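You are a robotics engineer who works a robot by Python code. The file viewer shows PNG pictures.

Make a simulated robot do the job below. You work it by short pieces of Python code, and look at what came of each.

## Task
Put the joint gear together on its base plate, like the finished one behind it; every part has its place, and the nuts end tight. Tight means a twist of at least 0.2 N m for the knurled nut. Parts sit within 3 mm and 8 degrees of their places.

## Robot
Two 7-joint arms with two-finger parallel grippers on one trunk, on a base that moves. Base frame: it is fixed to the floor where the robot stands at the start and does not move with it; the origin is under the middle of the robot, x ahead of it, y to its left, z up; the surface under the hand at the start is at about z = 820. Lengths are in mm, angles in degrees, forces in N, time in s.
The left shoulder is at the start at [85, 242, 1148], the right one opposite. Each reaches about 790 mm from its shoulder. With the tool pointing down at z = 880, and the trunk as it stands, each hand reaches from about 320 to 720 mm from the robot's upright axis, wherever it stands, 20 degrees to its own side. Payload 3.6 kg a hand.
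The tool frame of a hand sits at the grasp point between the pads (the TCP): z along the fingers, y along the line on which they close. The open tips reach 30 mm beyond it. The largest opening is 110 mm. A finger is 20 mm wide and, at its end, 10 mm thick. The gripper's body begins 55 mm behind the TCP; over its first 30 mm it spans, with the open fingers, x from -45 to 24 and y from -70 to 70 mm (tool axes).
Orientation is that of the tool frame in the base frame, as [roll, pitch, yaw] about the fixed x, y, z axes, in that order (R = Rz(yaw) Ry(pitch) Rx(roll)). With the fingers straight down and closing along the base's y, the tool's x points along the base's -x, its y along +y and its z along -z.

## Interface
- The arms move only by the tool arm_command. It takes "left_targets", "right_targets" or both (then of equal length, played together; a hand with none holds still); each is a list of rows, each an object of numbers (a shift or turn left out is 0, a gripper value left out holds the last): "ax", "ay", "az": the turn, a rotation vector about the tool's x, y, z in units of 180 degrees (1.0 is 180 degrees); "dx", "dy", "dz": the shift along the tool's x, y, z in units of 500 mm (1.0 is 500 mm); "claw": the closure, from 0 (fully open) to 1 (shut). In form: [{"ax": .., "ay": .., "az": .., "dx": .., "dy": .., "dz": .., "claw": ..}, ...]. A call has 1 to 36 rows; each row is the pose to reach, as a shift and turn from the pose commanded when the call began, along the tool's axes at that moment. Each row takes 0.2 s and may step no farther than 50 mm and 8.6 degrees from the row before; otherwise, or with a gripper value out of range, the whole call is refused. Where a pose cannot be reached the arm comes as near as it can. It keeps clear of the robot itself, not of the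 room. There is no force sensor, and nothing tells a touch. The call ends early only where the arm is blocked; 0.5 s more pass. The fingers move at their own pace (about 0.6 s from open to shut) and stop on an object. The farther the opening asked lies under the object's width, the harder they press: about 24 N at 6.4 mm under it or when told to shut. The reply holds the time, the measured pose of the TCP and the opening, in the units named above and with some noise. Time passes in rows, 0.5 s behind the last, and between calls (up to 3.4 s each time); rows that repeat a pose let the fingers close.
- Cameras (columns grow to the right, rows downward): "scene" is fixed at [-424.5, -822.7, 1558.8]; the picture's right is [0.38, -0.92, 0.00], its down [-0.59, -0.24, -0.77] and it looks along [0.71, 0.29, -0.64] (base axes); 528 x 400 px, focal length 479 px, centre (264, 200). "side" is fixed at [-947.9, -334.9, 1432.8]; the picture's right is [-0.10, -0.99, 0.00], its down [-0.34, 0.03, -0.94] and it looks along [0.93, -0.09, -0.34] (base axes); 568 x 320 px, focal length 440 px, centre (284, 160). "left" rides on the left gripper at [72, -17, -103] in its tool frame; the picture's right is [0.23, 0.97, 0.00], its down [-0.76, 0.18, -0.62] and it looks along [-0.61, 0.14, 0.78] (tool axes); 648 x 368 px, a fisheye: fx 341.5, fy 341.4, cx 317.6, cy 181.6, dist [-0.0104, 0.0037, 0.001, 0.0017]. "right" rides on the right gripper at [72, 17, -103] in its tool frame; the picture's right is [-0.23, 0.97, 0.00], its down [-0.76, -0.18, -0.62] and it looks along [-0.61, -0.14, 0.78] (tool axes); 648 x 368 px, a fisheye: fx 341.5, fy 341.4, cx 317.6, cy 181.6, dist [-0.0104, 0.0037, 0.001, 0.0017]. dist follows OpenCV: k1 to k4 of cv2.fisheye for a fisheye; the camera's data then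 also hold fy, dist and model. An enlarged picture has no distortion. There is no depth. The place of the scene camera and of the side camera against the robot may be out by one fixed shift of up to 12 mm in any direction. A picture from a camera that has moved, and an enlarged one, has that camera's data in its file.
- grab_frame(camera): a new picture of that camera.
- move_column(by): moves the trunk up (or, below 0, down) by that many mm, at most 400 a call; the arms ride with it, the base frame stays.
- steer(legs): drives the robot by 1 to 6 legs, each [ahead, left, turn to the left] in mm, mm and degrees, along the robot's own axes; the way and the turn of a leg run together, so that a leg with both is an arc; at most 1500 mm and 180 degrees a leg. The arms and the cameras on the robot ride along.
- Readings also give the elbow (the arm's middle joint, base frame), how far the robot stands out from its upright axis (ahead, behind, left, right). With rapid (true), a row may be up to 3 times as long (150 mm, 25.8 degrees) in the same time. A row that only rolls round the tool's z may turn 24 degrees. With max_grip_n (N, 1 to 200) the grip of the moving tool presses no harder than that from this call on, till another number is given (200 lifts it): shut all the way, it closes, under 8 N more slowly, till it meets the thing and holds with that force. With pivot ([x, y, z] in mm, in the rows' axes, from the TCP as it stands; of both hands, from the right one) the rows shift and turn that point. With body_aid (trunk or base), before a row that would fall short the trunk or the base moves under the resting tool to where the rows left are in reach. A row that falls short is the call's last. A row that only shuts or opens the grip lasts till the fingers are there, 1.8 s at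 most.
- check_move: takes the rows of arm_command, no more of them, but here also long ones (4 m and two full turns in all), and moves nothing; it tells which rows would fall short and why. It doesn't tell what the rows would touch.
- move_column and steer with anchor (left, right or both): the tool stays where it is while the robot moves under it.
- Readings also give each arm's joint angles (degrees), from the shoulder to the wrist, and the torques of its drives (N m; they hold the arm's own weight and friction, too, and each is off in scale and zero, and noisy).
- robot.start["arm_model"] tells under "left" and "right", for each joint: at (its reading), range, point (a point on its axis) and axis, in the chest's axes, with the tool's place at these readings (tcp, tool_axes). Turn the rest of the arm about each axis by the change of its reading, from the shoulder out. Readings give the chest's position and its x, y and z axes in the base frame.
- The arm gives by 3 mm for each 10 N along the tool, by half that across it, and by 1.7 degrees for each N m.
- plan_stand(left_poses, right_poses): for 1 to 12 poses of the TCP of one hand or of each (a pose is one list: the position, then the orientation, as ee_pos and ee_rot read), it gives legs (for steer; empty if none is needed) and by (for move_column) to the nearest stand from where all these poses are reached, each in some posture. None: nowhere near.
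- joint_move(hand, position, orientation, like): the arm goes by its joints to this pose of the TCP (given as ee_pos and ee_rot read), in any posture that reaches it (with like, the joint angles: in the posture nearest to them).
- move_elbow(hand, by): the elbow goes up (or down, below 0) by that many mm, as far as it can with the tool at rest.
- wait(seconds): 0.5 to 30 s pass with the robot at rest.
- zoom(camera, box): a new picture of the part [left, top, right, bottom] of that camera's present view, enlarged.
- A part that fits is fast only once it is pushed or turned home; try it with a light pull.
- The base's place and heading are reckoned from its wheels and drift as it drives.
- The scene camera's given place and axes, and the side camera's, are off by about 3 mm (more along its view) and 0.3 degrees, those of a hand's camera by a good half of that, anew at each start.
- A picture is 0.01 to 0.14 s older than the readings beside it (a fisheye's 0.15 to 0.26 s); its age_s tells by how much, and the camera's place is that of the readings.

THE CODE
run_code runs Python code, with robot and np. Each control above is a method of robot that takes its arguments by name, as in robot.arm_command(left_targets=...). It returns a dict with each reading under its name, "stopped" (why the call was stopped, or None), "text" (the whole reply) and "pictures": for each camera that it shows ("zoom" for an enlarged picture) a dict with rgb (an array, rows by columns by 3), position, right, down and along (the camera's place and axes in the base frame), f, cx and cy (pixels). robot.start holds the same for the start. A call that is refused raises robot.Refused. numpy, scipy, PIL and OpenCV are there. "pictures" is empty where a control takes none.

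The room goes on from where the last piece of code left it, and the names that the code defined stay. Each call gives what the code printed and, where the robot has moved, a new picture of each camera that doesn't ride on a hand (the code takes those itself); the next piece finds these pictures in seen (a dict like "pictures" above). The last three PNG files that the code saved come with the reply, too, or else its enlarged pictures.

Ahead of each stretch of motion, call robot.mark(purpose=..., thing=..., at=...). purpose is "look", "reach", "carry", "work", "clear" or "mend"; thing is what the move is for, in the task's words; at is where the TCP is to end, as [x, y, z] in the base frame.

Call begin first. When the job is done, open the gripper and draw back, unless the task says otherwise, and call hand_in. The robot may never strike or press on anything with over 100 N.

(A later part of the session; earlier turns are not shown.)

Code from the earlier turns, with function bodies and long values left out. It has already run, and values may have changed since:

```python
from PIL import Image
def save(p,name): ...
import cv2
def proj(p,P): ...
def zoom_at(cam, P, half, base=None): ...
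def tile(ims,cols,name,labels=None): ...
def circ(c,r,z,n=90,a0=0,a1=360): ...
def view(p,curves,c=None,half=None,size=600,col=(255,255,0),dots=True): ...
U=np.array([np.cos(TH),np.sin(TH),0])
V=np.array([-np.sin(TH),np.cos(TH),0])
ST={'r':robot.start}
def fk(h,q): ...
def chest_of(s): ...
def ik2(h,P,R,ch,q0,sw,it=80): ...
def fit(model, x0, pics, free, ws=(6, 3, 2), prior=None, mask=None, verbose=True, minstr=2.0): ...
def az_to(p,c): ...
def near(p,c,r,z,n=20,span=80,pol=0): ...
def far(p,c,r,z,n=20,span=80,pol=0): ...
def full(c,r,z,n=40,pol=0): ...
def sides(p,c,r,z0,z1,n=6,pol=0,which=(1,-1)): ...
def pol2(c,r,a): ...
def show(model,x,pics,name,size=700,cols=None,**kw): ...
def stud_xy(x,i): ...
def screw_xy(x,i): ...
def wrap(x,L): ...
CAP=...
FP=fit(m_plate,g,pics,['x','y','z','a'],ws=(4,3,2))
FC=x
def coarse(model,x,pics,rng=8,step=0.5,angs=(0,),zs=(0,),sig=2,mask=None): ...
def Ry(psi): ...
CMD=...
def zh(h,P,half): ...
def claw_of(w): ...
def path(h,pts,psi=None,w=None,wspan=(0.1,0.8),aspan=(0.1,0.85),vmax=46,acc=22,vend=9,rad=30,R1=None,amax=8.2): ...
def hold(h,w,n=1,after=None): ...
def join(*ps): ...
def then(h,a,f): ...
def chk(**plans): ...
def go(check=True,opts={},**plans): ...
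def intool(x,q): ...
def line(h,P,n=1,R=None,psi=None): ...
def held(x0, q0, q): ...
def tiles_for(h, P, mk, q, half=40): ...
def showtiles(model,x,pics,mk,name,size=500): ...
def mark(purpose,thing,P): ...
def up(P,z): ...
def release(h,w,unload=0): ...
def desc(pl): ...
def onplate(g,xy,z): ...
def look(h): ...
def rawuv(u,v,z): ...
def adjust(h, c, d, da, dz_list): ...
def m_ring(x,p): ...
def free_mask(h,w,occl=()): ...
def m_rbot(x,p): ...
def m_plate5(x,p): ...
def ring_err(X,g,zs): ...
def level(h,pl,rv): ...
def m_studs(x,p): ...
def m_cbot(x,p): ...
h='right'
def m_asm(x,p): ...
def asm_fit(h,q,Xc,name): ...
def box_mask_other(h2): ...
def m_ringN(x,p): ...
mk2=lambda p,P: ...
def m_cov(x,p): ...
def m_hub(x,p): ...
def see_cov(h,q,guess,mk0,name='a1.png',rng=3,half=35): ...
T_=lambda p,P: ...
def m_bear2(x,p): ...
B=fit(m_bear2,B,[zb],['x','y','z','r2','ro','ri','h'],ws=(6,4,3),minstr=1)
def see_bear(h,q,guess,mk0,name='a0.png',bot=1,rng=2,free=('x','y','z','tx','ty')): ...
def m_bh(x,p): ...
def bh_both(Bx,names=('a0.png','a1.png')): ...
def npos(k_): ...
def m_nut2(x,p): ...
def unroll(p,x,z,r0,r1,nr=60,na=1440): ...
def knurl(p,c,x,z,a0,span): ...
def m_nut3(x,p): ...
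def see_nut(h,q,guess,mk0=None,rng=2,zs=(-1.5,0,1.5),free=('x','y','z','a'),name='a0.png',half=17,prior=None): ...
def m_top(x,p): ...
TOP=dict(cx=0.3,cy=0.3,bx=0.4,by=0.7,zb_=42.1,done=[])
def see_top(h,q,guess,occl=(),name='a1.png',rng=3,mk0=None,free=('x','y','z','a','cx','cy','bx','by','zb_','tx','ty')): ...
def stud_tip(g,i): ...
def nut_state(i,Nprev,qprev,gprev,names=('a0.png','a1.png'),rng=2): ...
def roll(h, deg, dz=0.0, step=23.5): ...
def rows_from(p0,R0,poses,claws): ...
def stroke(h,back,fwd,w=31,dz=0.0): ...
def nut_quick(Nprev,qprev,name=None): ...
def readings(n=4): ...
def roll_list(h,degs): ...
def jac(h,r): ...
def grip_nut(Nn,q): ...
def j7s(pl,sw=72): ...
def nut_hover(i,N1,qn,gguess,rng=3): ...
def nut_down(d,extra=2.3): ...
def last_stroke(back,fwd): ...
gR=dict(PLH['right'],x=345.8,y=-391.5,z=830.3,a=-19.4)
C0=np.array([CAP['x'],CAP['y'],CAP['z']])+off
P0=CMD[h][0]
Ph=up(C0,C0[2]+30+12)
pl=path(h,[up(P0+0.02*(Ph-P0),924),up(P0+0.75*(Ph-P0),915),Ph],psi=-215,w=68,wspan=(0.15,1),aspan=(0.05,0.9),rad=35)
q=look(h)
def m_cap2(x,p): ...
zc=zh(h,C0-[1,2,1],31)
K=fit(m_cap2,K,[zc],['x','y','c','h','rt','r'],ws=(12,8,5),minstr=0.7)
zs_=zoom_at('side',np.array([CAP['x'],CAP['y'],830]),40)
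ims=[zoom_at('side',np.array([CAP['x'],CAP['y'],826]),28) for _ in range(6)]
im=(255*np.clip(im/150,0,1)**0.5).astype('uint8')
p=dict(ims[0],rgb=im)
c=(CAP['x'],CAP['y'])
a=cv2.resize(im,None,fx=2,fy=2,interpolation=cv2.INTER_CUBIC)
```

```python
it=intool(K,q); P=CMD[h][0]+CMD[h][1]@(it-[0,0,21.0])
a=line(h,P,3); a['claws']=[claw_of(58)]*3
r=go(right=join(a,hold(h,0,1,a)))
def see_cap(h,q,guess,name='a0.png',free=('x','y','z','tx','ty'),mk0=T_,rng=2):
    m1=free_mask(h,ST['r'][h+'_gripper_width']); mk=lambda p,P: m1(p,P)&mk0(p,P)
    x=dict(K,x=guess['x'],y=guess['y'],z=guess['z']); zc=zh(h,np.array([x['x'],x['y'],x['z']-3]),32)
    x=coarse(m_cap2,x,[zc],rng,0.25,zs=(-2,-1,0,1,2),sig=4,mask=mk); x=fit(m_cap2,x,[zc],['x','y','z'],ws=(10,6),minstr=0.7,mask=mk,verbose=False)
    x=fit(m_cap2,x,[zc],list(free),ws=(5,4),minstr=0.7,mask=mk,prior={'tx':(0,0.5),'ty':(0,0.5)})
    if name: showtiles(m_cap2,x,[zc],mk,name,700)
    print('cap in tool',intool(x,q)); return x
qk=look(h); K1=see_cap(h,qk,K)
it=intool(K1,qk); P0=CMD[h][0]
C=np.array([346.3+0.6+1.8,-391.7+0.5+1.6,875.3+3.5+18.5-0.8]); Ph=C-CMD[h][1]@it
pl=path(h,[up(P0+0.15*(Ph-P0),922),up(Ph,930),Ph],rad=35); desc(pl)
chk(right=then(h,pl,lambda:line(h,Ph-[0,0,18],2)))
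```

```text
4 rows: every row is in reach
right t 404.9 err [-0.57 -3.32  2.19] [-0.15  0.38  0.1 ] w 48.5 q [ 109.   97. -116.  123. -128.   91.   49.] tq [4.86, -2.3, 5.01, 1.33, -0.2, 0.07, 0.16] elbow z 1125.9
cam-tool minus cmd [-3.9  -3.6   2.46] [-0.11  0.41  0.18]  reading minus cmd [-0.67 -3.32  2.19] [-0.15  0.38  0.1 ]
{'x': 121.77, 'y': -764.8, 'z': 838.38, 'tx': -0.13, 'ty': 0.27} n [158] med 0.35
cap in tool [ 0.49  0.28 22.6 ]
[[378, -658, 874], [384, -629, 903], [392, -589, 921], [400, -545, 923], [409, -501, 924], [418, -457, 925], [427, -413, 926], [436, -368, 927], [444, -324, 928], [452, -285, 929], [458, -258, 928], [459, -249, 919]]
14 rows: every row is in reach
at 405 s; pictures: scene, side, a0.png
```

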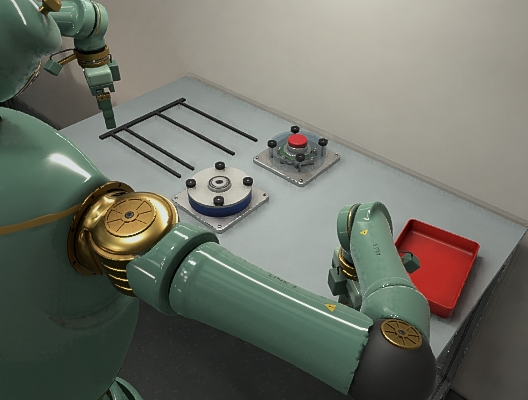

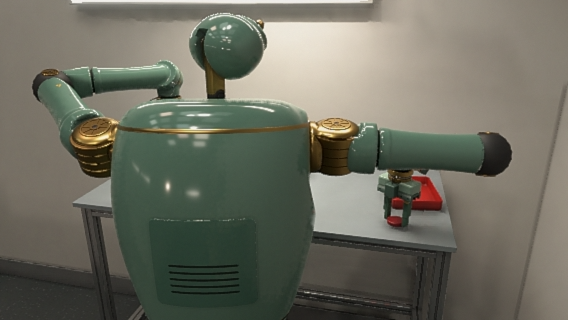

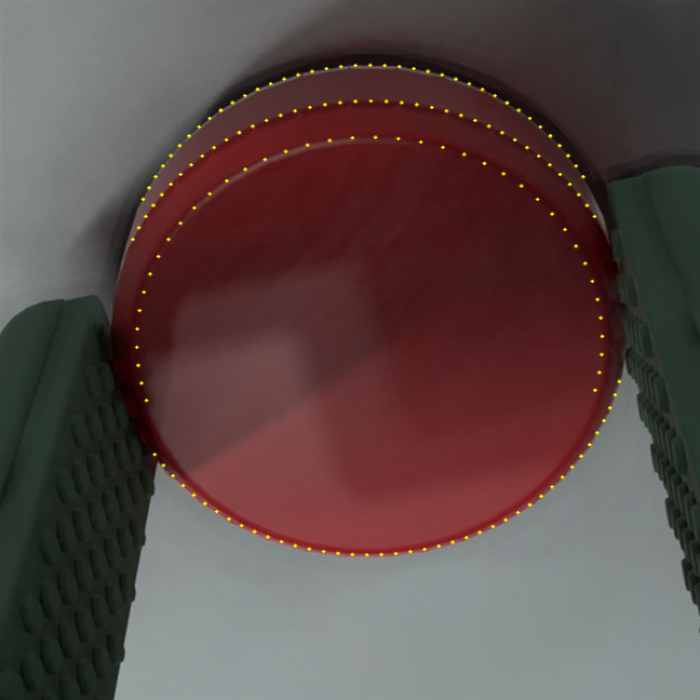

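```python
mark('carry','cap',Ph-[0,0,12])
r=go(check=False,right=pl)
q=look(h); save(q,'a2.png'); K2=see_cap(h,q,held(K1,qk,q),name=None)
def m_top2(x,p):
    c=(x['x'],x['y']); z=x['z']; L=[]
    for i in range(4):
        s=stud_xy(x,i); L+=[full(s,x['rtip'],z+x['hs'],14),far(p,s,11.78,z+47.18,24,85)]
        s=screw_xy(x,i); L+=[near(p,s,x['rsc'],z,20,80),far(p,s,x['rsc'],z+x['hsc'],20,80)]
    cc=(x['x']+x['cx'],x['y']+x['cy']); bc=(x['x']+x['bx'],x['y']+x['by'])
    L+=[far(p,cc,74.93,z+34.1-0.8,50,85),near(p,cc,28.1,z+34.15,30,70),near(p,bc,B['r1'],z+x['zb_'],30,80),near(p,bc,B['r2'],z+x['zb_'],30,80)]
    return wrap(x,L)
def see_top2(h,q,guess,occl=(),name='a1.png',rng=4,mk0=T_):
    g=dict(guess,tx=0,ty=0,**TOP)
    m1=free_mask(h,ST['r'][h+'_gripper_width'],list(occl)+[(g['x'],g['y'],74,g['z']+1,g['z']+32.5)])
    m2=free_mask(h,ST['r'][h+'_gripper_width'],[(*stud_xy(g,i),12.8,g['z']+37.5,g['z']+47.2) for i in range(4)])
    mk=lambda p,P: m1(p,P)&mk0(p,P)&(m2(p,P)|(P[:,2]>g['z']+44.5))
    TP=tiles_for(h,m_top2(g,q)[0],mk,q,half=32)
    g=coarse(m_top2,g,TP,rng,0.25,zs=(-2,-1,0,1,2),sig=3,mask=mk)
    g=fit(m_top2,g,TP,['x','y','z','a'],ws=(8,5),mask=mk,minstr=1,verbose=False)
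    pr={k_:(TOP[k_],0.05) for k_ in('cx','cy','bx','by','zb_')}; pr.update(tx=(0,0.15),ty=(0,0.15))
    g=fit(m_top2,g,TP,['x','y','z','a','cx','cy','bx','by','zb_','tx','ty'],ws=(4,3),mask=mk,minstr=1,prior=pr)
    if name: showtiles(m_top2,g,TP,mk,name,400)
    return g
g=see_top2(h,q,dict(gR,z=830.8),[(K2['x'],K2['y'],25.6,K2['z']-10.5,K2['z'])])
pb=q['tp']+q['tR']@(intool(K2,q)+[0,0,18.5]); hubp=onplate(g,(g['x']+g['bx'],g['y']+g['by']),45.0); print('hub minus plug',hubp-pb)
ql=look('left'); save(ql,'a0.png')
```

```text
right t 408.3 err [-0.74 -3.26 -0.3 ] [-0.2   0.11 -0.  ] w 48.5 q [ 106.   18. -103.   88. -113.   95.   89.] tq [17.35, -1.39, 6.36, -0.34, -0.2, -0.15, 0.12] elbow z 1163.3
cam-tool minus cmd [-3.67 -1.9   0.76] [-0.21  0.22  0.12]  reading minus cmd [-1.04 -3.36 -0.1 ] [-0.2   0.11 -0.  ]
{'x': 345.0, 'y': -391.72, 'z': 897.5, 'tx': 0.07, 'ty': -0.04} n [157] med 0.39
cap in tool [ 0.64  0.31 22.37]
{'x': 343.02, 'y': -391.07, 'z': 831.55, 'a': -19.63, 'cx': 0.37, 'cy': 0.44, 'bx': 0.7, 'by': 0.5, 'zb_': 42.35, 'tx': 0.17, 'ty': 0.04} n [81, 81, 44, 30, 30] med 0.27
hub minus plug [-1.17  1.08 -2.45]
cam-tool minus cmd [ 0.75 -0.38 -1.1 ] [ 0.15 -0.09 -0.28]  reading minus cmd [ 0.28 -1.66 -2.5 ] [ 0.14  0.01 -0.32]
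at 409 s; pictures: scene, side, a2.png, a1.png, a0.png
```

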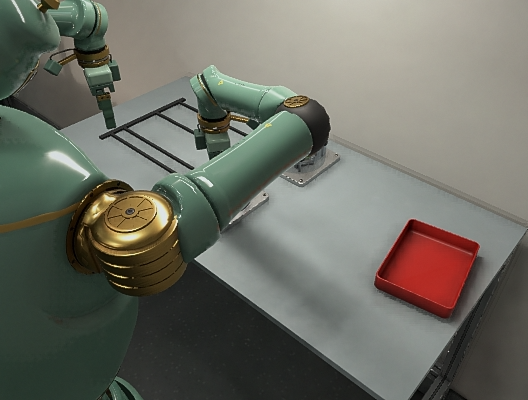

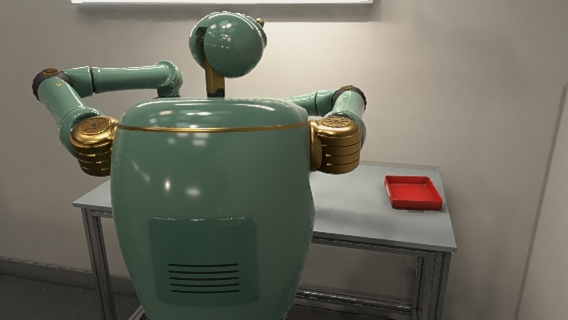

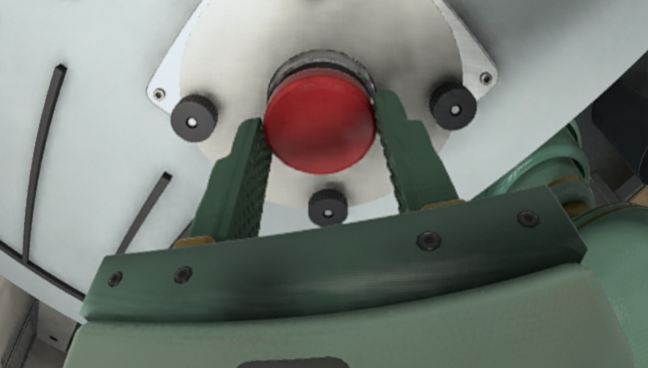

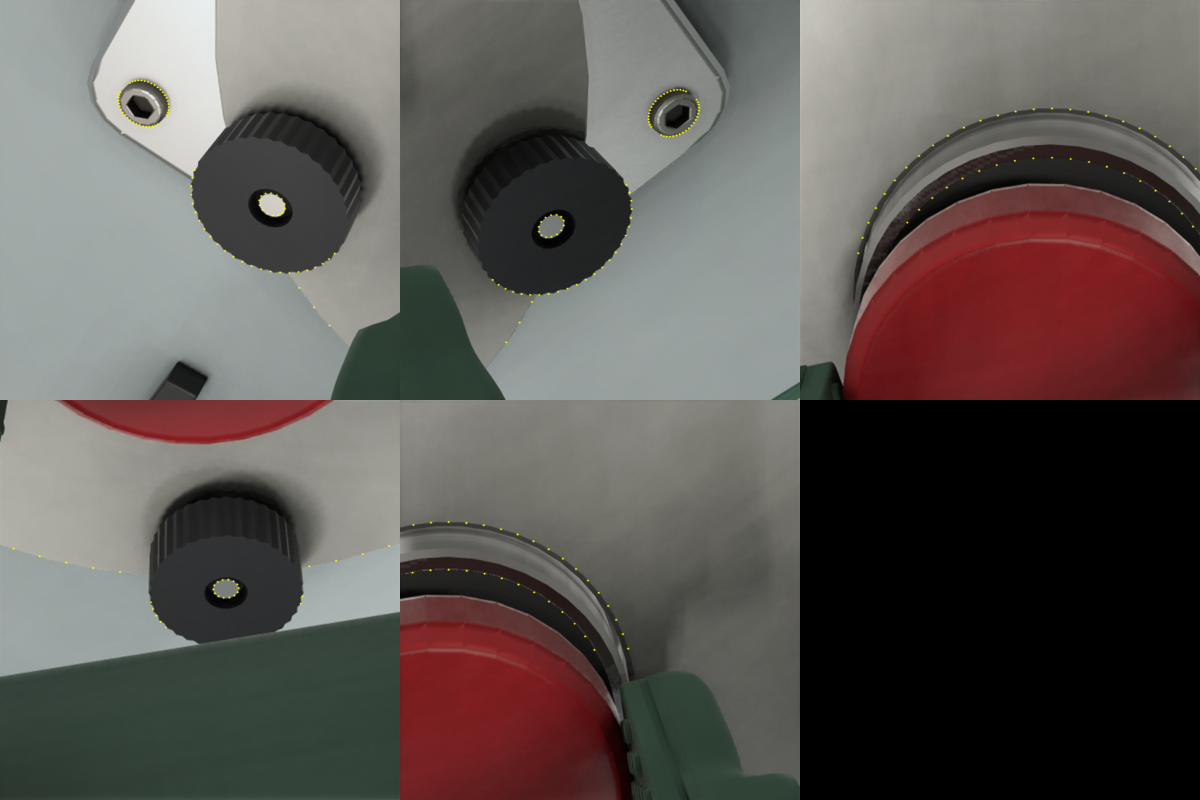

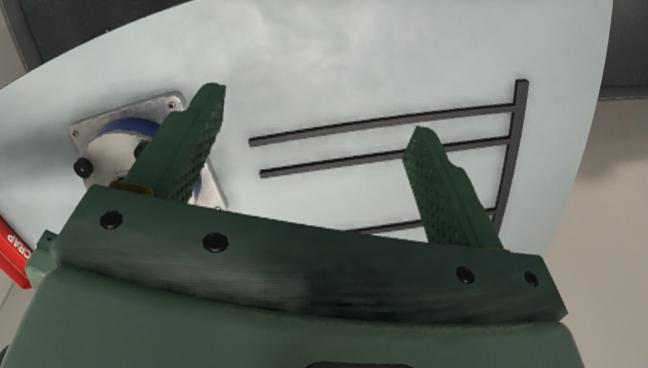

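```python
pl=adjust(h,np.zeros(3),[-1.17,1.08],0,[-0.7,-4,-8.5,-12.5])
r=go(right=pl); Pc=CMD[h][0].copy()
def cap_state(Kp,qp,gp,names=('a0.png',None)):
    q=look(h); Kx=see_cap(h,q,held(Kp,qp,q),name=names[0],rng=2.5)
    g=see_top2(h,q,gp,[(Kx['x'],Kx['y'],25.6,Kx['z']-10.5,Kx['z'])],name=names[1])
    c=onplate(g,(g['x'],g['y']),55); print('cap minus plate centre',round(Kx['x']-c[0],2),round(Kx['y']-c[1],2),'cap top over plate',round(Kx['z']-g['z'],2),'TCP over plate',round(q['tp'][2]-g['z'],2),'tilt',round(Kx['tx']-g['tx'],2),round(Kx['ty']-g['ty'],2))
    return Kx,q,g
print('before: TCP over plate',q['tp'][2]-g['z'])
K3,q3,g=cap_state(K2,q,g)
```

```text
4 rows: every row is in reach
right t 409.8 err [-0.87 -4.64  3.7 ] [-0.22 -0.03 -0.  ] w 48.5 q [ 105.   18. -103.   88. -114.   94.   90.] tq [14.18, -2.86, 4.88, 0.53, 0.39, -0.04, 0.12] elbow z 1156.7
before: TCP over plate 88.31440612442339
cam-tool minus cmd [-2.24 -4.64  4.15] [-0.28  0.15  0.01]  reading minus cmd [-0.87 -4.64  3.7 ] [-0.22 -0.03 -0.  ]
{'x': 345.28, 'y': -393.36, 'z': 888.25, 'tx': 0.05, 'ty': -0.11} n [157] med 0.39
cap in tool [ 0.6   0.29 22.5 ]
{'x': 344.61, 'y': -393.06, 'z': 831.05, 'a': -19.68, 'cx': 0.42, 'cy': 0.41, 'bx': 0.7, 'by': 0.4, 'zb_': 42.35, 'tx': 0.14, 'ty': 0.04} n [81, 80, 24, 39, 10, 15] med 0.28
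cap minus plate centre 0.64 -0.16 cap top over plate 57.2 TCP over plate 79.7 tilt -0.1 -0.15
at 410 s; pictures: scene, side, a0.png
```

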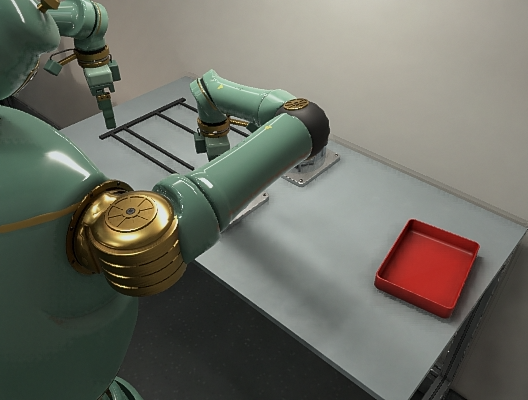

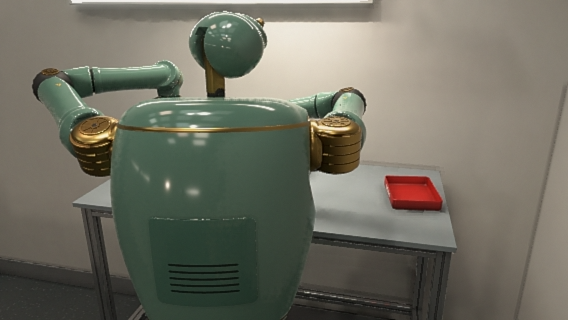

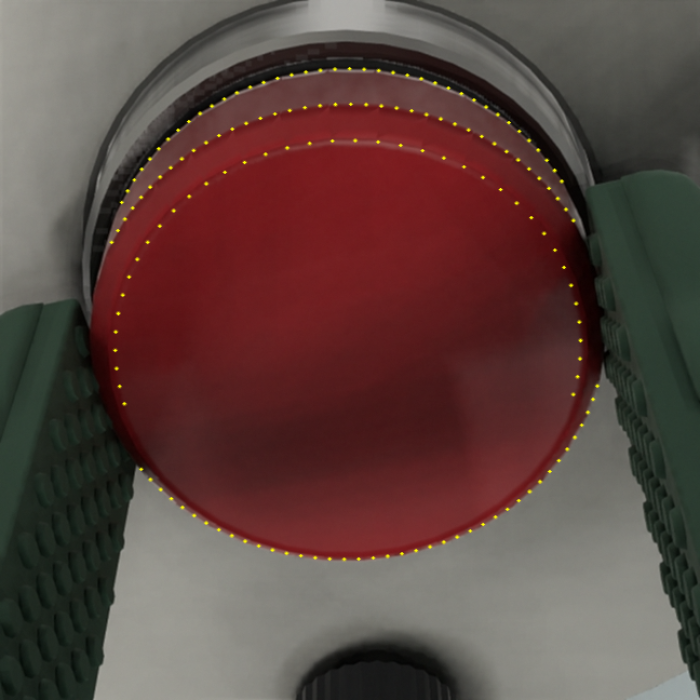

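```python
mark('work','cap',Pc)
r=go(right=line(h,Pc-[0,0,6.5],3))
K4,q4,g=cap_state(K3,q3,g)
```

```text
3 rows: every row is in reach
right t 411.2 err [ 0.23 -2.54  8.1 ] [-0.36 -0.01 -0.1 ] w 48.8 q [ 104.   18. -103.   88. -114.   94.   90.] tq [9.59, -3.03, 1.96, 1.25, 0.17, -0.78, 0.22] elbow z 1159.0
cam-tool minus cmd [-2.36 -4.24  8.39] [-0.38  0.08  0.05]  reading minus cmd [ 0.23 -2.54  8.1 ] [-0.42  0.07 -0.1 ]
{'x': 345.27, 'y': -393.1, 'z': 886.45, 'tx': 0.15, 'ty': 0.18} n [155] med 0.36
cap in tool [ 0.72  0.29 22.04]
{'x': 344.54, 'y': -392.5, 'z': 830.37, 'a': -19.68, 'cx': 0.33, 'cy': 0.45, 'bx': 0.7, 'by': 0.4, 'zb_': 42.35, 'tx': 0.21, 'ty': 0.09} n [82, 81, 23, 15, 5] med 0.29
cap minus plate centre 0.64 -0.39 cap top over plate 56.08 TCP over plate 78.12 tilt -0.06 0.09
at 412 s; pictures: scene, side, a0.png
```

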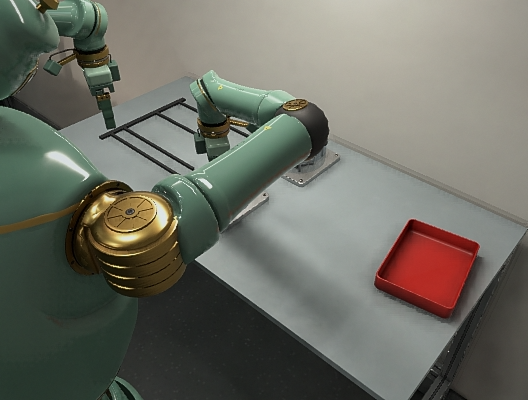

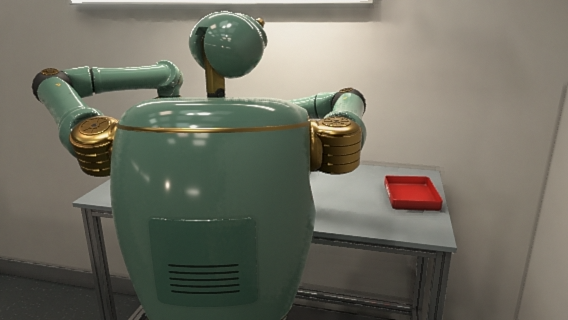

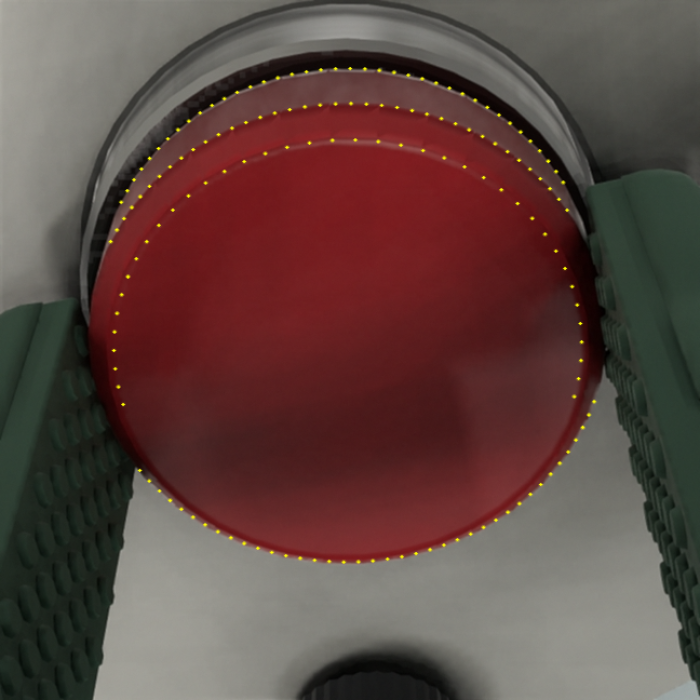

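```python
r=go(right=line(h,Pc-[0,0,11],2))
K5,q5,g=cap_state(K4,q4,g)
```

```text
2 rows: every row is in reach
right t 412.4 err [-0.27 -3.14 10.6 ] [-0.33 -0.23  0.1 ] w 48.8 q [ 104.   18. -103.   88. -115.   94.   90.] tq [6.85, -3.14, 0.53, 1.01, 0.3, -0.6, 0.25] elbow z 1155.0
cam-tool minus cmd [-2.56 -4.03 10.11] [-0.37 -0.1   0.06]  reading minus cmd [-0.37 -3.14 10.6 ] [-0.33 -0.23  0.1 ]
{'x': 345.38, 'y': -393.22, 'z': 886.27, 'tx': 0.07, 'ty': 0.21} n [157] med 0.42
cap in tool [ 1.16  0.29 19.45]
{'x': 344.6, 'y': -392.7, 'z': 830.21, 'a': -19.71, 'cx': 0.38, 'cy': 0.42, 'bx': 0.7, 'by': 0.4, 'zb_': 42.35, 'tx': 0.07, 'ty': 0.13} n [81, 81, 23, 15, 5] med 0.27
cap minus plate centre 0.65 -0.45 cap top over plate 56.07 TCP over plate 75.51 tilt -0.0 0.07
at 413 s; pictures: scene, side, a0.png
```

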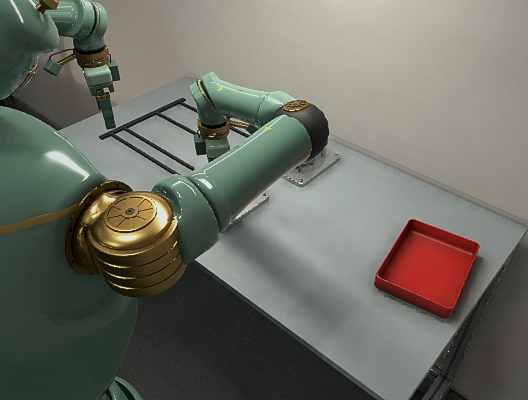

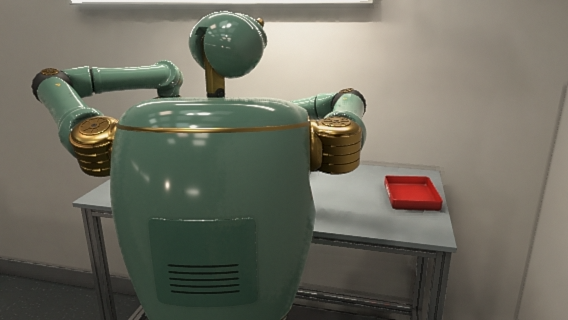

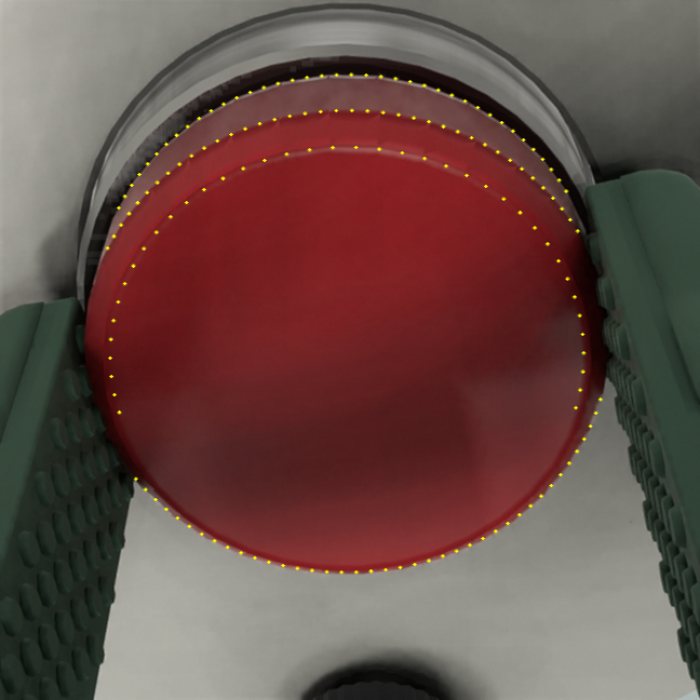

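```python
r=go(right=line(h,Pc+[0,0,1.3],3))
K6,q6,g=cap_state(dict(K5,z=K5['z']-1),q5,g)
```

```text
3 rows: every row is in reach
right t 413.8 err [-0.37 -2.54 -1.3 ] [-0.51  0.37  0.1 ] w 48.6 q [ 104.   18. -103.   88. -114.   94.   90.] tq [19.23, -2.07, 8.16, -0.25, -0.03, -0.41, 0.12] elbow z 1152.5
cam-tool minus cmd [-1.6  -4.48 -1.9 ] [-0.29  0.28  0.04]  reading minus cmd [-0.47 -2.64 -1.2 ] [-0.34  0.13  0.1 ]
{'x': 346.2, 'y': -393.65, 'z': 886.6, 'tx': 0.18, 'ty': 0.55} n [159] med 0.37
cap in tool [ 1.16  0.31 19.4 ]
{'x': 345.43, 'y': -393.28, 'z': 829.69, 'a': -19.72, 'cx': 0.46, 'cy': 0.94, 'bx': 0.7, 'by': 0.4, 'zb_': 42.35, 'tx': 0.17, 'ty': 0.0} n [81, 81, 23, 15, 37, 5] med 0.45
cap minus plate centre 0.77 -0.21 cap top over plate 56.91 TCP over plate 76.31 tilt 0.02 0.55
at 414 s; pictures: scene, side, a0.png
```

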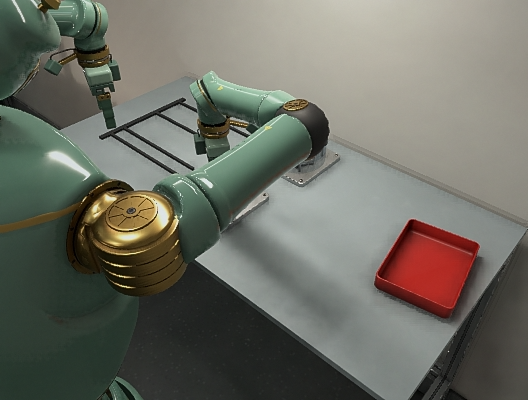

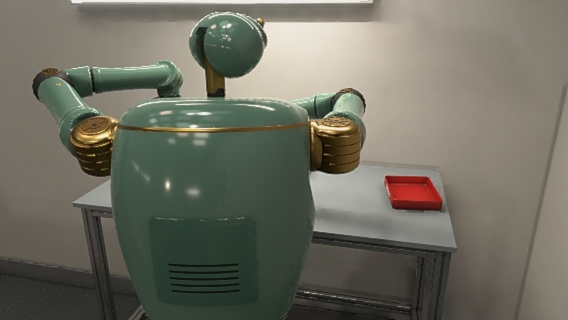

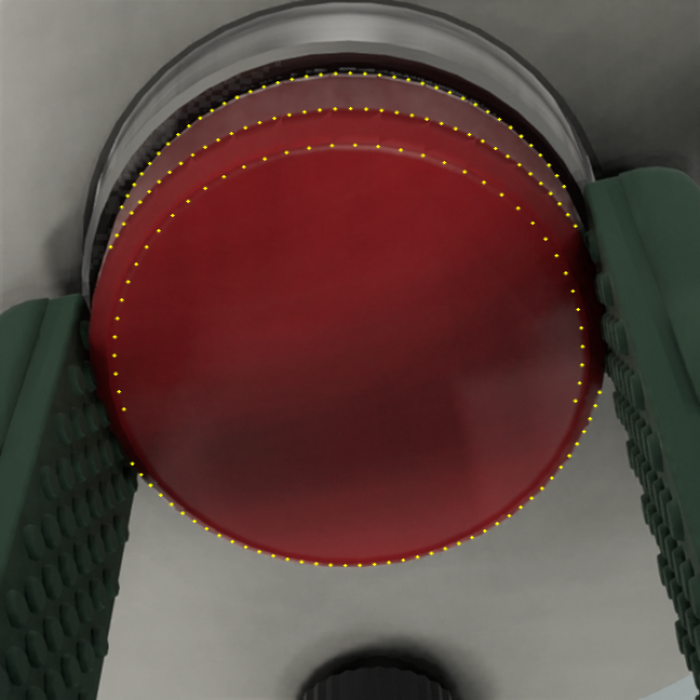

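```python
def edge_view(q,Kx):
    az=az_to(q,(Kx['x'],Kx['y'])); c=np.r_[pol2((Kx['x'],Kx['y']),25,az),Kx['z']-14]
    im=np.mean([zh(h,c,9)['rgb'].astype(float) for _ in range(3)],0); return (255*(im/255)**0.6).astype('uint8')
e1=edge_view(q6,K6)
r=go(right=line(h,Pc-[0,0,8.5],3))
K7,q7,g=cap_state(dict(K6,z=K6['z']),q6,g,names=(None,None)); e2=edge_view(q7,K7)
tile([e1,e2],2,'a0.png',['pulled','pressed'])
```

```text
3 rows: every row is in reach
right t 415.2 err [-0.17 -2.84  7.8 ] [-0.3  -0.09 -0.  ] w 48.6 q [ 104.   18. -103.   88. -115.   94.   90.] tq [10.62, -3.72, 3.03, 0.31, 0.09, -0.84, 0.14] elbow z 1155.9
cam-tool minus cmd [-3.79 -3.8   7.5 ] [-0.31 -0.06  0.03]  reading minus cmd [-0.17 -2.74  7.8 ] [-0.3  -0.09 -0.  ]
{'x': 344.12, 'y': -392.98, 'z': 886.19, 'tx': 0.11, 'ty': 0.2} n [158] med 0.38
cap in tool [ 1.15  0.31 19.42]
{'x': 343.62, 'y': -392.87, 'z': 830.03, 'a': -19.69, 'cx': 0.4, 'cy': 0.42, 'bx': 0.7, 'by': 0.4, 'zb_': 42.35, 'tx': 0.14, 'ty': 0.03} n [82, 81, 22, 16, 4] med 0.3
cap minus plate centre 0.47 0.02 cap top over plate 56.16 TCP over plate 75.57 tilt -0.03 0.16
at 416 s; pictures: scene, side, a0.png
```

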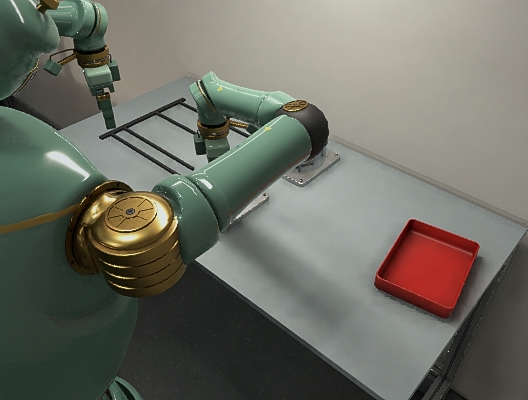

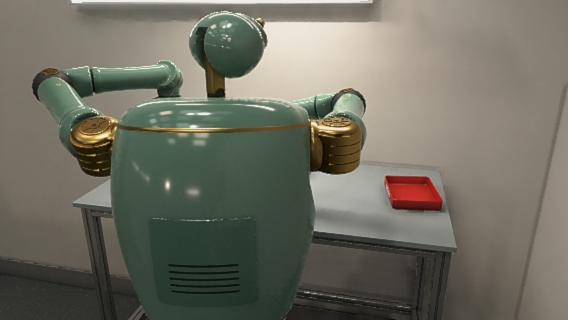

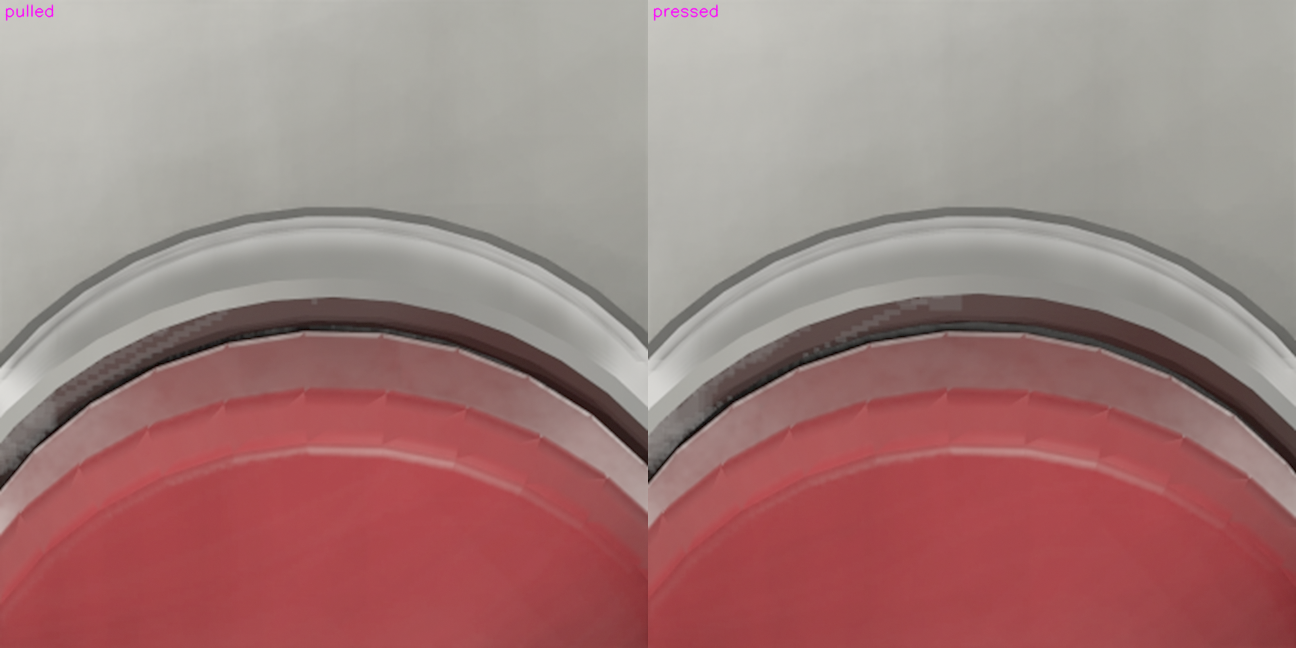

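```python
sc=np.array(robot.start['pictures']['scene']['position']); ch=chest_of(ST['r']); print(FP,FC)
def segd(a,b,c,d):
    A=a+np.linspace(0,1,80)[:,None]*(b-a); B_=c+np.linspace(0,1,20)[:,None]*(d-c); return np.linalg.norm(A[:,None]-B_[None],axis=2).min()
tg={'fin':rawuv(708,-283,875),'mine':np.array([345,-392,872.])}
for u_,v_,z_ in [(375,-675,880),(400,-600,950),(420,-620,940),(380,-640,950),(450,-560,960),(360,-600,940),(380,-560,940)]:
    P=rawuv(u_,v_,z_); qq_,e,el=ik2('right',P,Ry(-150),ch,[108,80,-113,124,-128,96,0],82); p,Rc,pts,ax=fk('right',qq_); W=ch[0]+pts@ch[1].T
    print((u_,v_,z_),np.round(qq_),round(e),{k_:[round(segd(sc,t,a_,b_)) for a_,b_ in((W[1],W[3]),(W[3],W[5]),(W[5],P))] for k_,t in tg.items()})
```

```text
{'x': np.float64(566.6944458519375), 'y': np.float64(-503.6745200134388), 'z': np.float64(831.5423740965612), 'a': np.float64(-19.735198130539132), 'Rp': np.float64(47.904290534252794), 'Rs': np.float64(65.88002014895488), 'Rc': np.float64(104.46510527258415), 'rpin': np.float64(2.931834745013379), 'hp': np.float64(16.21450045387679), 'rst': np.float64(2.847085969465293), 'hs': np.float64(44.93179369090951), 'rsc': np.float64(4.212611386120923), 'hsc': np.float64(2.080264119971847), 'pins': [], 'studs': [], 'screws': [1, 2, 3]} {'x': np.float64(566.6944458519375), 'y': np.float64(-503.6745200134388), 'z': np.float64(884.0258055511833), 'r': np.float64(24.62777808852946), 'rt': np.float64(22.480921911979173), 'h': np.float64(10.572344623893178), 'tx': 0, 'ty': 0}
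(375, -675, 880) [  99.   97. -103.  124. -126.   93.  -16.] 0 {'fin': [177, 157, 157], 'mine': [105, 224, 228]}
(400, -600, 950) [ 151.   81. -145.  126. -118.   99.   -6.] 0 {'fin': [138, 67, 67], 'mine': [86, 185, 185]}
(420, -620, 940) [ 146.   82. -141.  120. -118.   99.  -11.] 0 {'fin': [141, 96, 96], 'mine': [88, 206, 213]}
(380, -640, 950) [  35.   97.  -29.  128. -118.   99.  -12.] 0 {'fin': [153, 94, 94], 'mine': [94, 191, 196]}
(450, -560, 960) [ 124.   71. -115.  115. -116.  101.   -5.] 0 {'fin': [115, 69, 64], 'mine': [73, 200, 197]}
(360, -600, 940) [ 170.   86. -147.  137. -120.  101.   -2.] 150 {'fin': [149, 26, 22], 'mine': [92, 144, 140]}
(380, -560, 940) [ 132.   78. -126.  131. -119.   98.    5.] 0 {'fin': [133, 31, 31], 'mine': [83, 147, 144]}
at 416 s; pictures: none, as the robot has not moved
```

```python
Pe=rawuv(450,-590,948)
mark('clear','cap',Pe)
r=go(right=release(h,66,unload=6.5))
P0=CMD[h][0]
pl=path(h,[up(P0+0.02*(Pe-P0),948),Pe],psi=-160,w=85,wspan=(0.25,1),aspan=(0.2,0.95),rad=35); desc(pl)
r=go(right=pl)
q=look(h); save(q,'a2.png')
cm=np.array([FP['x'],FP['y'],0])-np.r_[U[:2]*250.5,0]+np.r_[V[:2]*31,0]
zm=zoom_at('scene',np.array([341.5,-390.5,865]),115); zf=zoom_at('scene',np.array([FP['x'],FP['y'],865]),115)
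tile([cv2.resize(zm['rgb'],None,fx=1.6,fy=1.6,interpolation=cv2.INTER_CUBIC),cv2.resize(zf['rgb'],None,fx=1.6,fy=1.6,interpolation=cv2.INTER_CUBIC)],2,'a0.png',['built','finished model'])
```

```text
2 rows: every row is in reach
right t 416.5 err [-1.27 -2.44 -0.3 ] [-0.3  -0.09 -0.  ] w 65.4 q [ 104.   18. -103.   88. -115.   94.   90.] tq [16.89, -0.81, 6.07, 0.06, -0.11, -0.1, 0.14] elbow z 1154.1
[[458, -252, 926], [457, -283, 948], [456, -328, 948], [455, -369, 948], [454, -405, 948], [454, -438, 948], [453, -472, 948], [452, -509, 948], [451, -548, 948], [450, -575, 948], [450, -590, 948]]
11 rows: every row is in reach
right t 419.1 err [-0.68 -2.14  2.1 ] [-0.   0.3  0.2] w 85.5 q [ 126.   76. -119.  114. -117.  100.   -0.] tq [10.4, -5.96, 5.97, 0.14, -0.22, -0.02, 0.21] elbow z 1172.8
cam-tool minus cmd [-1.17 -3.98  0.87] [-0.2   0.49  0.16]  reading minus cmd [-0.48 -1.84  2.  ] [-0.2  0.4  0.2]
at 420 s; pictures: scene, side, a2.png, a0.png
```

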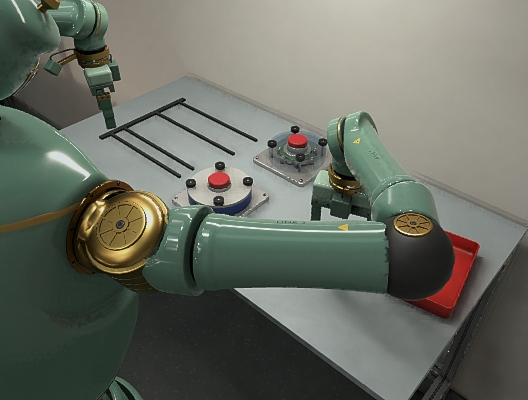

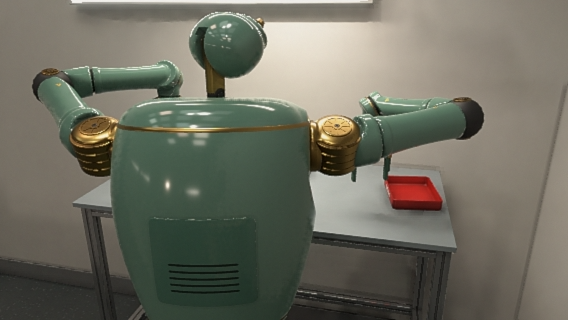

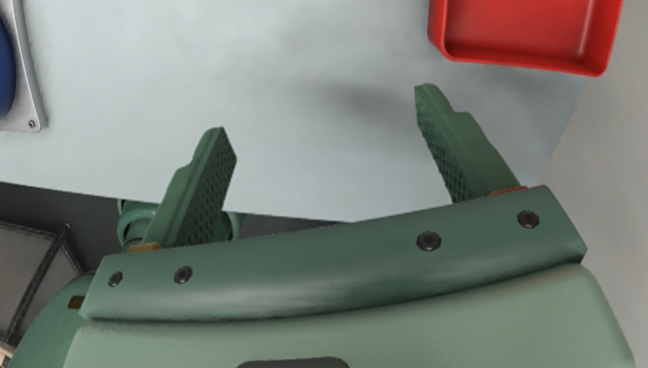

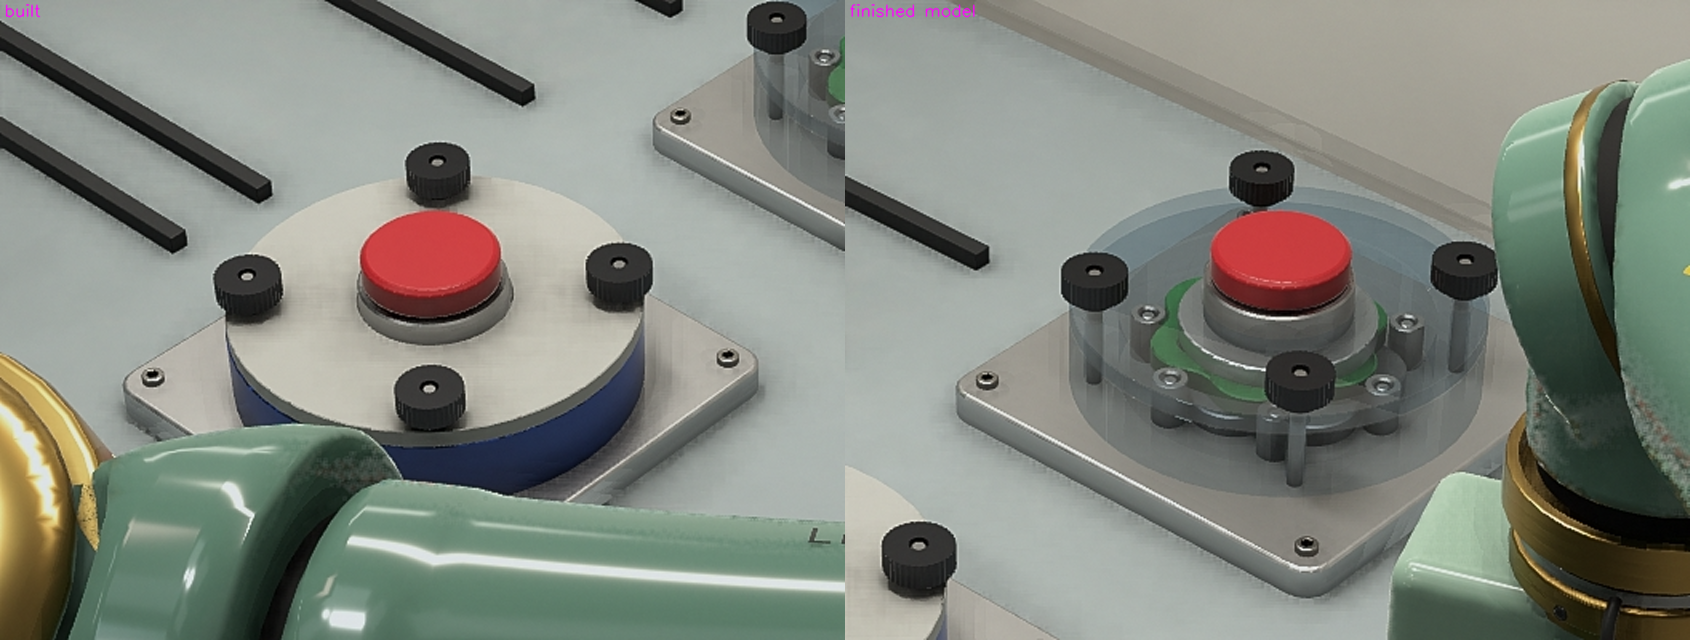

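```python
def avgzoom(P,half,n=4):
    ps=[zoom_at('scene',np.array(P,float),half) for _ in range(n)]; p=dict(ps[0]); p['rgb']=np.mean([i['rgb'].astype(float) for i in ps],0).round().astype('uint8'); return p
def m_nuts(x,p):
    L=[]
    for i in range(4):
        s=stud_xy(x,i); L+=[far(p,s,11.85,x['z']+47.18,24,80),near(p,s,11.85,x['z']+47.18-9,24,70),sides(p,s,11.9,x['z']+39.5,x['z']+46,5)]
    return wrap(x,L)
def m_cb(x,p):
    c=(x['x']+x['ex'],x['y']+x['ey']); z=x['z']
    return wrap(x,[far(p,c,22.3,z+x['zc'],30,55),sides(p,c,24.6,z+x['zc']-9,z+x['zc']-3,6),near(p,c,24.6,z+x['zc']-x['hc'],30,70),near(p,c,24.46,z+x['zbb'],30,45)])
out={}; ims=[]
for nm,c in(('built',(341.6,-390.3)),('model',(FP['x'],FP['y']))):
    x=dict(x=c[0],y=c[1],z=831.4,a=-19.7,Rs=66)
    ps=[avgzoom([*stud_xy(x,i),874],30,2) for i in range(4)]; pc=avgzoom([*c,878],36)
    mk=lambda p,P:(lambda uv:(uv[:,0]>5)&(uv[:,0]<p['rgb'].shape[1]-5)&(uv[:,1]>5)&(uv[:,1]<p['rgb'].shape[0]-5))(proj(p,P))
    x=coarse(m_nuts,x,ps,5,0.5,sig=4,mask=mk); x=fit(m_nuts,x,ps,['x','y','a'],ws=(10,6,4),mask=mk)
    x.update(ex=0,ey=0,zc=55.3,hc=10.3,zbb=42.3)
    x=fit(m_cb,x,[pc],['zc','hc','zbb','ey'],ws=(8,5,4),minstr=1); out[nm]=(x,pc)
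    ims.append(view(pc,[m_cb(x,pc)[0]],c=np.array([x['x'],x['y'],877]),half=33,size=750))
tile(ims,2,'a0.png',['built','model'])
tile([view(out[k_][1],[np.zeros((1,3))],c=np.array([out[k_][0]['x'],out[k_][0]['y'],875]),half=33,size=750) for k_ in out],2,'a1.png',['built','model'])
```

```text
{'x': 347.05, 'y': -393.32, 'a': -19.67} n [39, 33, 30, 29] med 2.7
{'zc': -42561.2, 'hc': -42607.63, 'zbb': 42.06, 'ey': 0.98} n [56] med 0.7
{'x': 571.41, 'y': -505.95, 'a': -19.7} n [24, 18, 31, 20] med 2.09
{'zc': -69241.75, 'hc': -69289.3, 'zbb': 42.3, 'ey': -0.17} n [30] med 0.83
at 420 s; pictures: a0.png, a1.png
```

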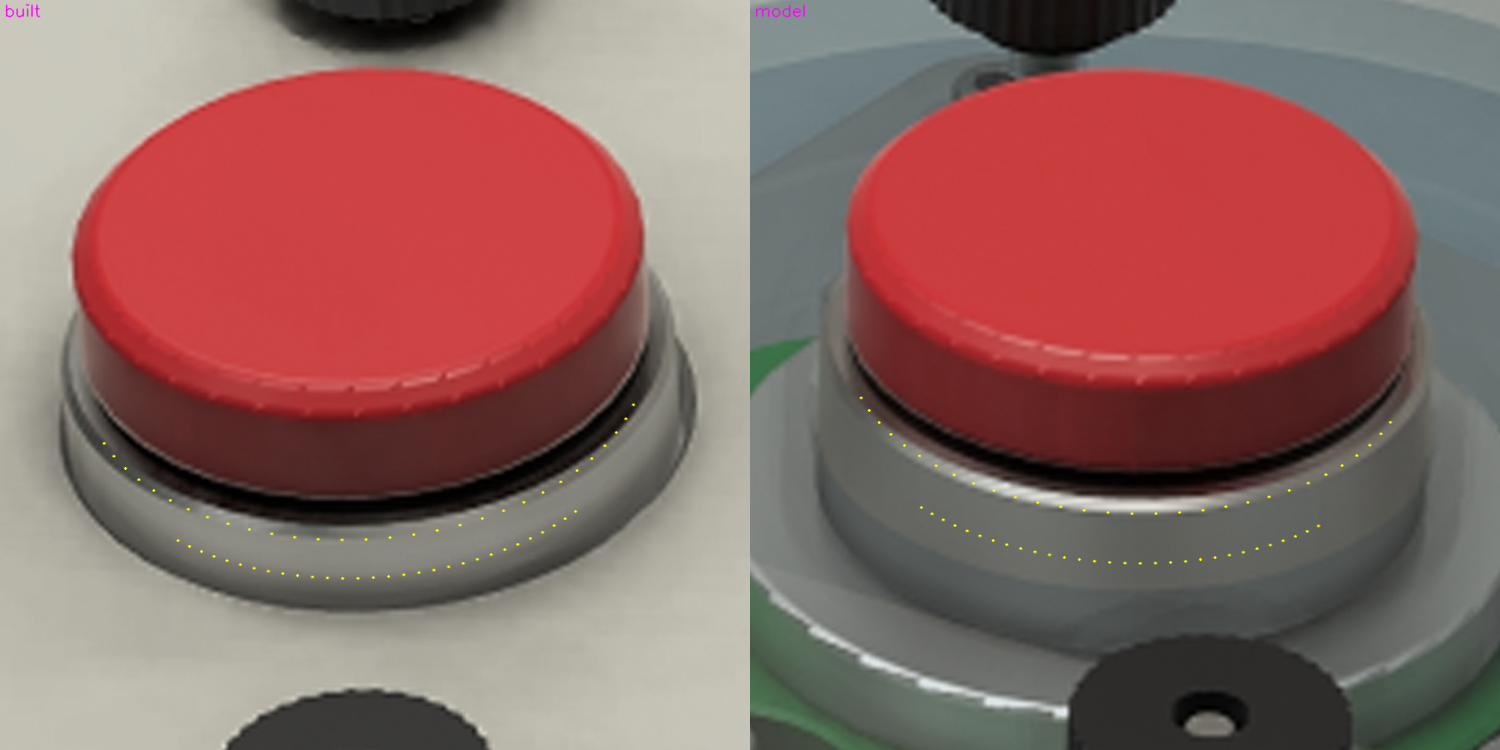

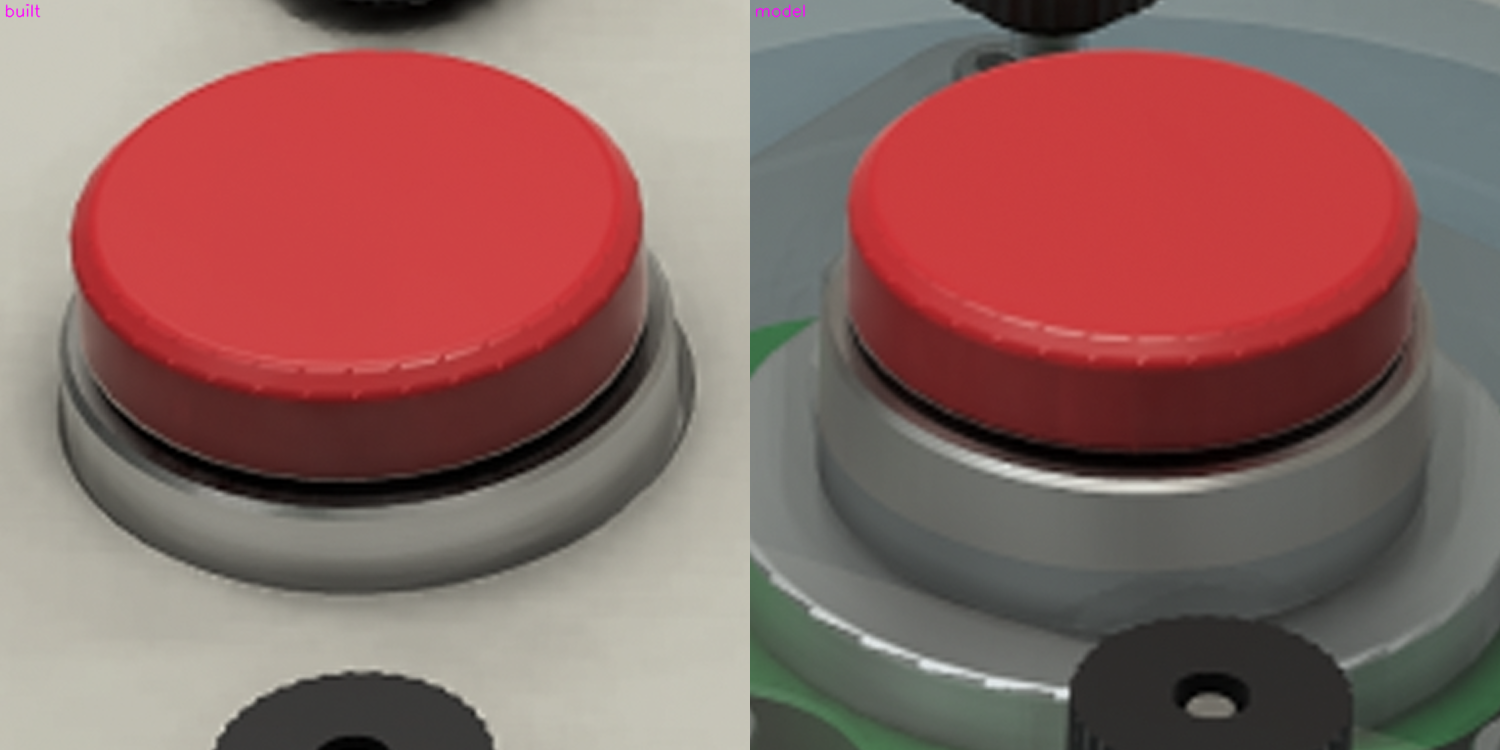

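```python
def m_cb(x,p):
    c=(x['x']+x['ex'],x['y']+x['ey']); z=x['z']
    return wrap(x,[far(p,c,22.3,z+x['zc'],30,50),sides(p,c,24.6,z+x['zc']-8,z+x['zc']-3,6),near(p,c,24.6,z+x['zlo'],30,70),near(p,c,26.0,z+x['zbb'],30,40)])
ims=[];ims2=[]
for nm in('built','model'):
    x=dict(out[nm][0],ex=0,ey=0,zc=55.3,zlo=45,zbb=42.3,a=-19.7)
    pn=avgzoom([x['x'],x['y'],874],88,3)
    x=coarse(m_nuts,x,[pn],14,0.5,sig=2,mask=mk); x=fit(m_nuts,x,[pn],['x','y','a'],ws=(5,3),mask=mk)
    ps=[avgzoom([*stud_xy(x,i),874],30,2) for i in range(4)]; x=fit(m_nuts,x,ps,['x','y','a'],ws=(6,4),mask=mk)
    pc=avgzoom([x['x'],x['y'],878],36)
    x=fit(m_cb,x,[pc],['zc','zlo','zbb','ey'],ws=(7,5,4),minstr=1,prior={'zc':(55.3,3),'zlo':(45,3),'zbb':(42.3,3),'ey':(0,1)}); out[nm]=(x,pc)
    ims.append(view(pc,[m_cb(x,pc)[0]],c=np.array([x['x'],x['y'],877]),half=33,size=700)); ims2.append(view(pn,[m_nuts(x,pn)[0]],size=700))
tile(ims+ims2,2,'a0.png',['built','model','built','model'])
```

```text
{'x': 354.43, 'y': -389.07, 'a': -19.73} n [232] med 0.51
{'x': 354.28, 'y': -389.13, 'a': -19.58} n [58, 58, 58, 58] med 1.04
{'zc': 56.42, 'zlo': 44.15, 'zbb': 42.62, 'ey': 0.59} n [102] med 0.32
{'x': 582.4, 'y': -502.14, 'a': -19.67} n [232] med 0.52
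{'x': 582.15, 'y': -502.38, 'a': -19.68} n [58, 58, 58, 58] med 1.47
{'zc': 56.15, 'zlo': 43.9, 'zbb': 42.33, 'ey': 0.12} n [102] med 0.38
at 420 s; pictures: a0.png
```

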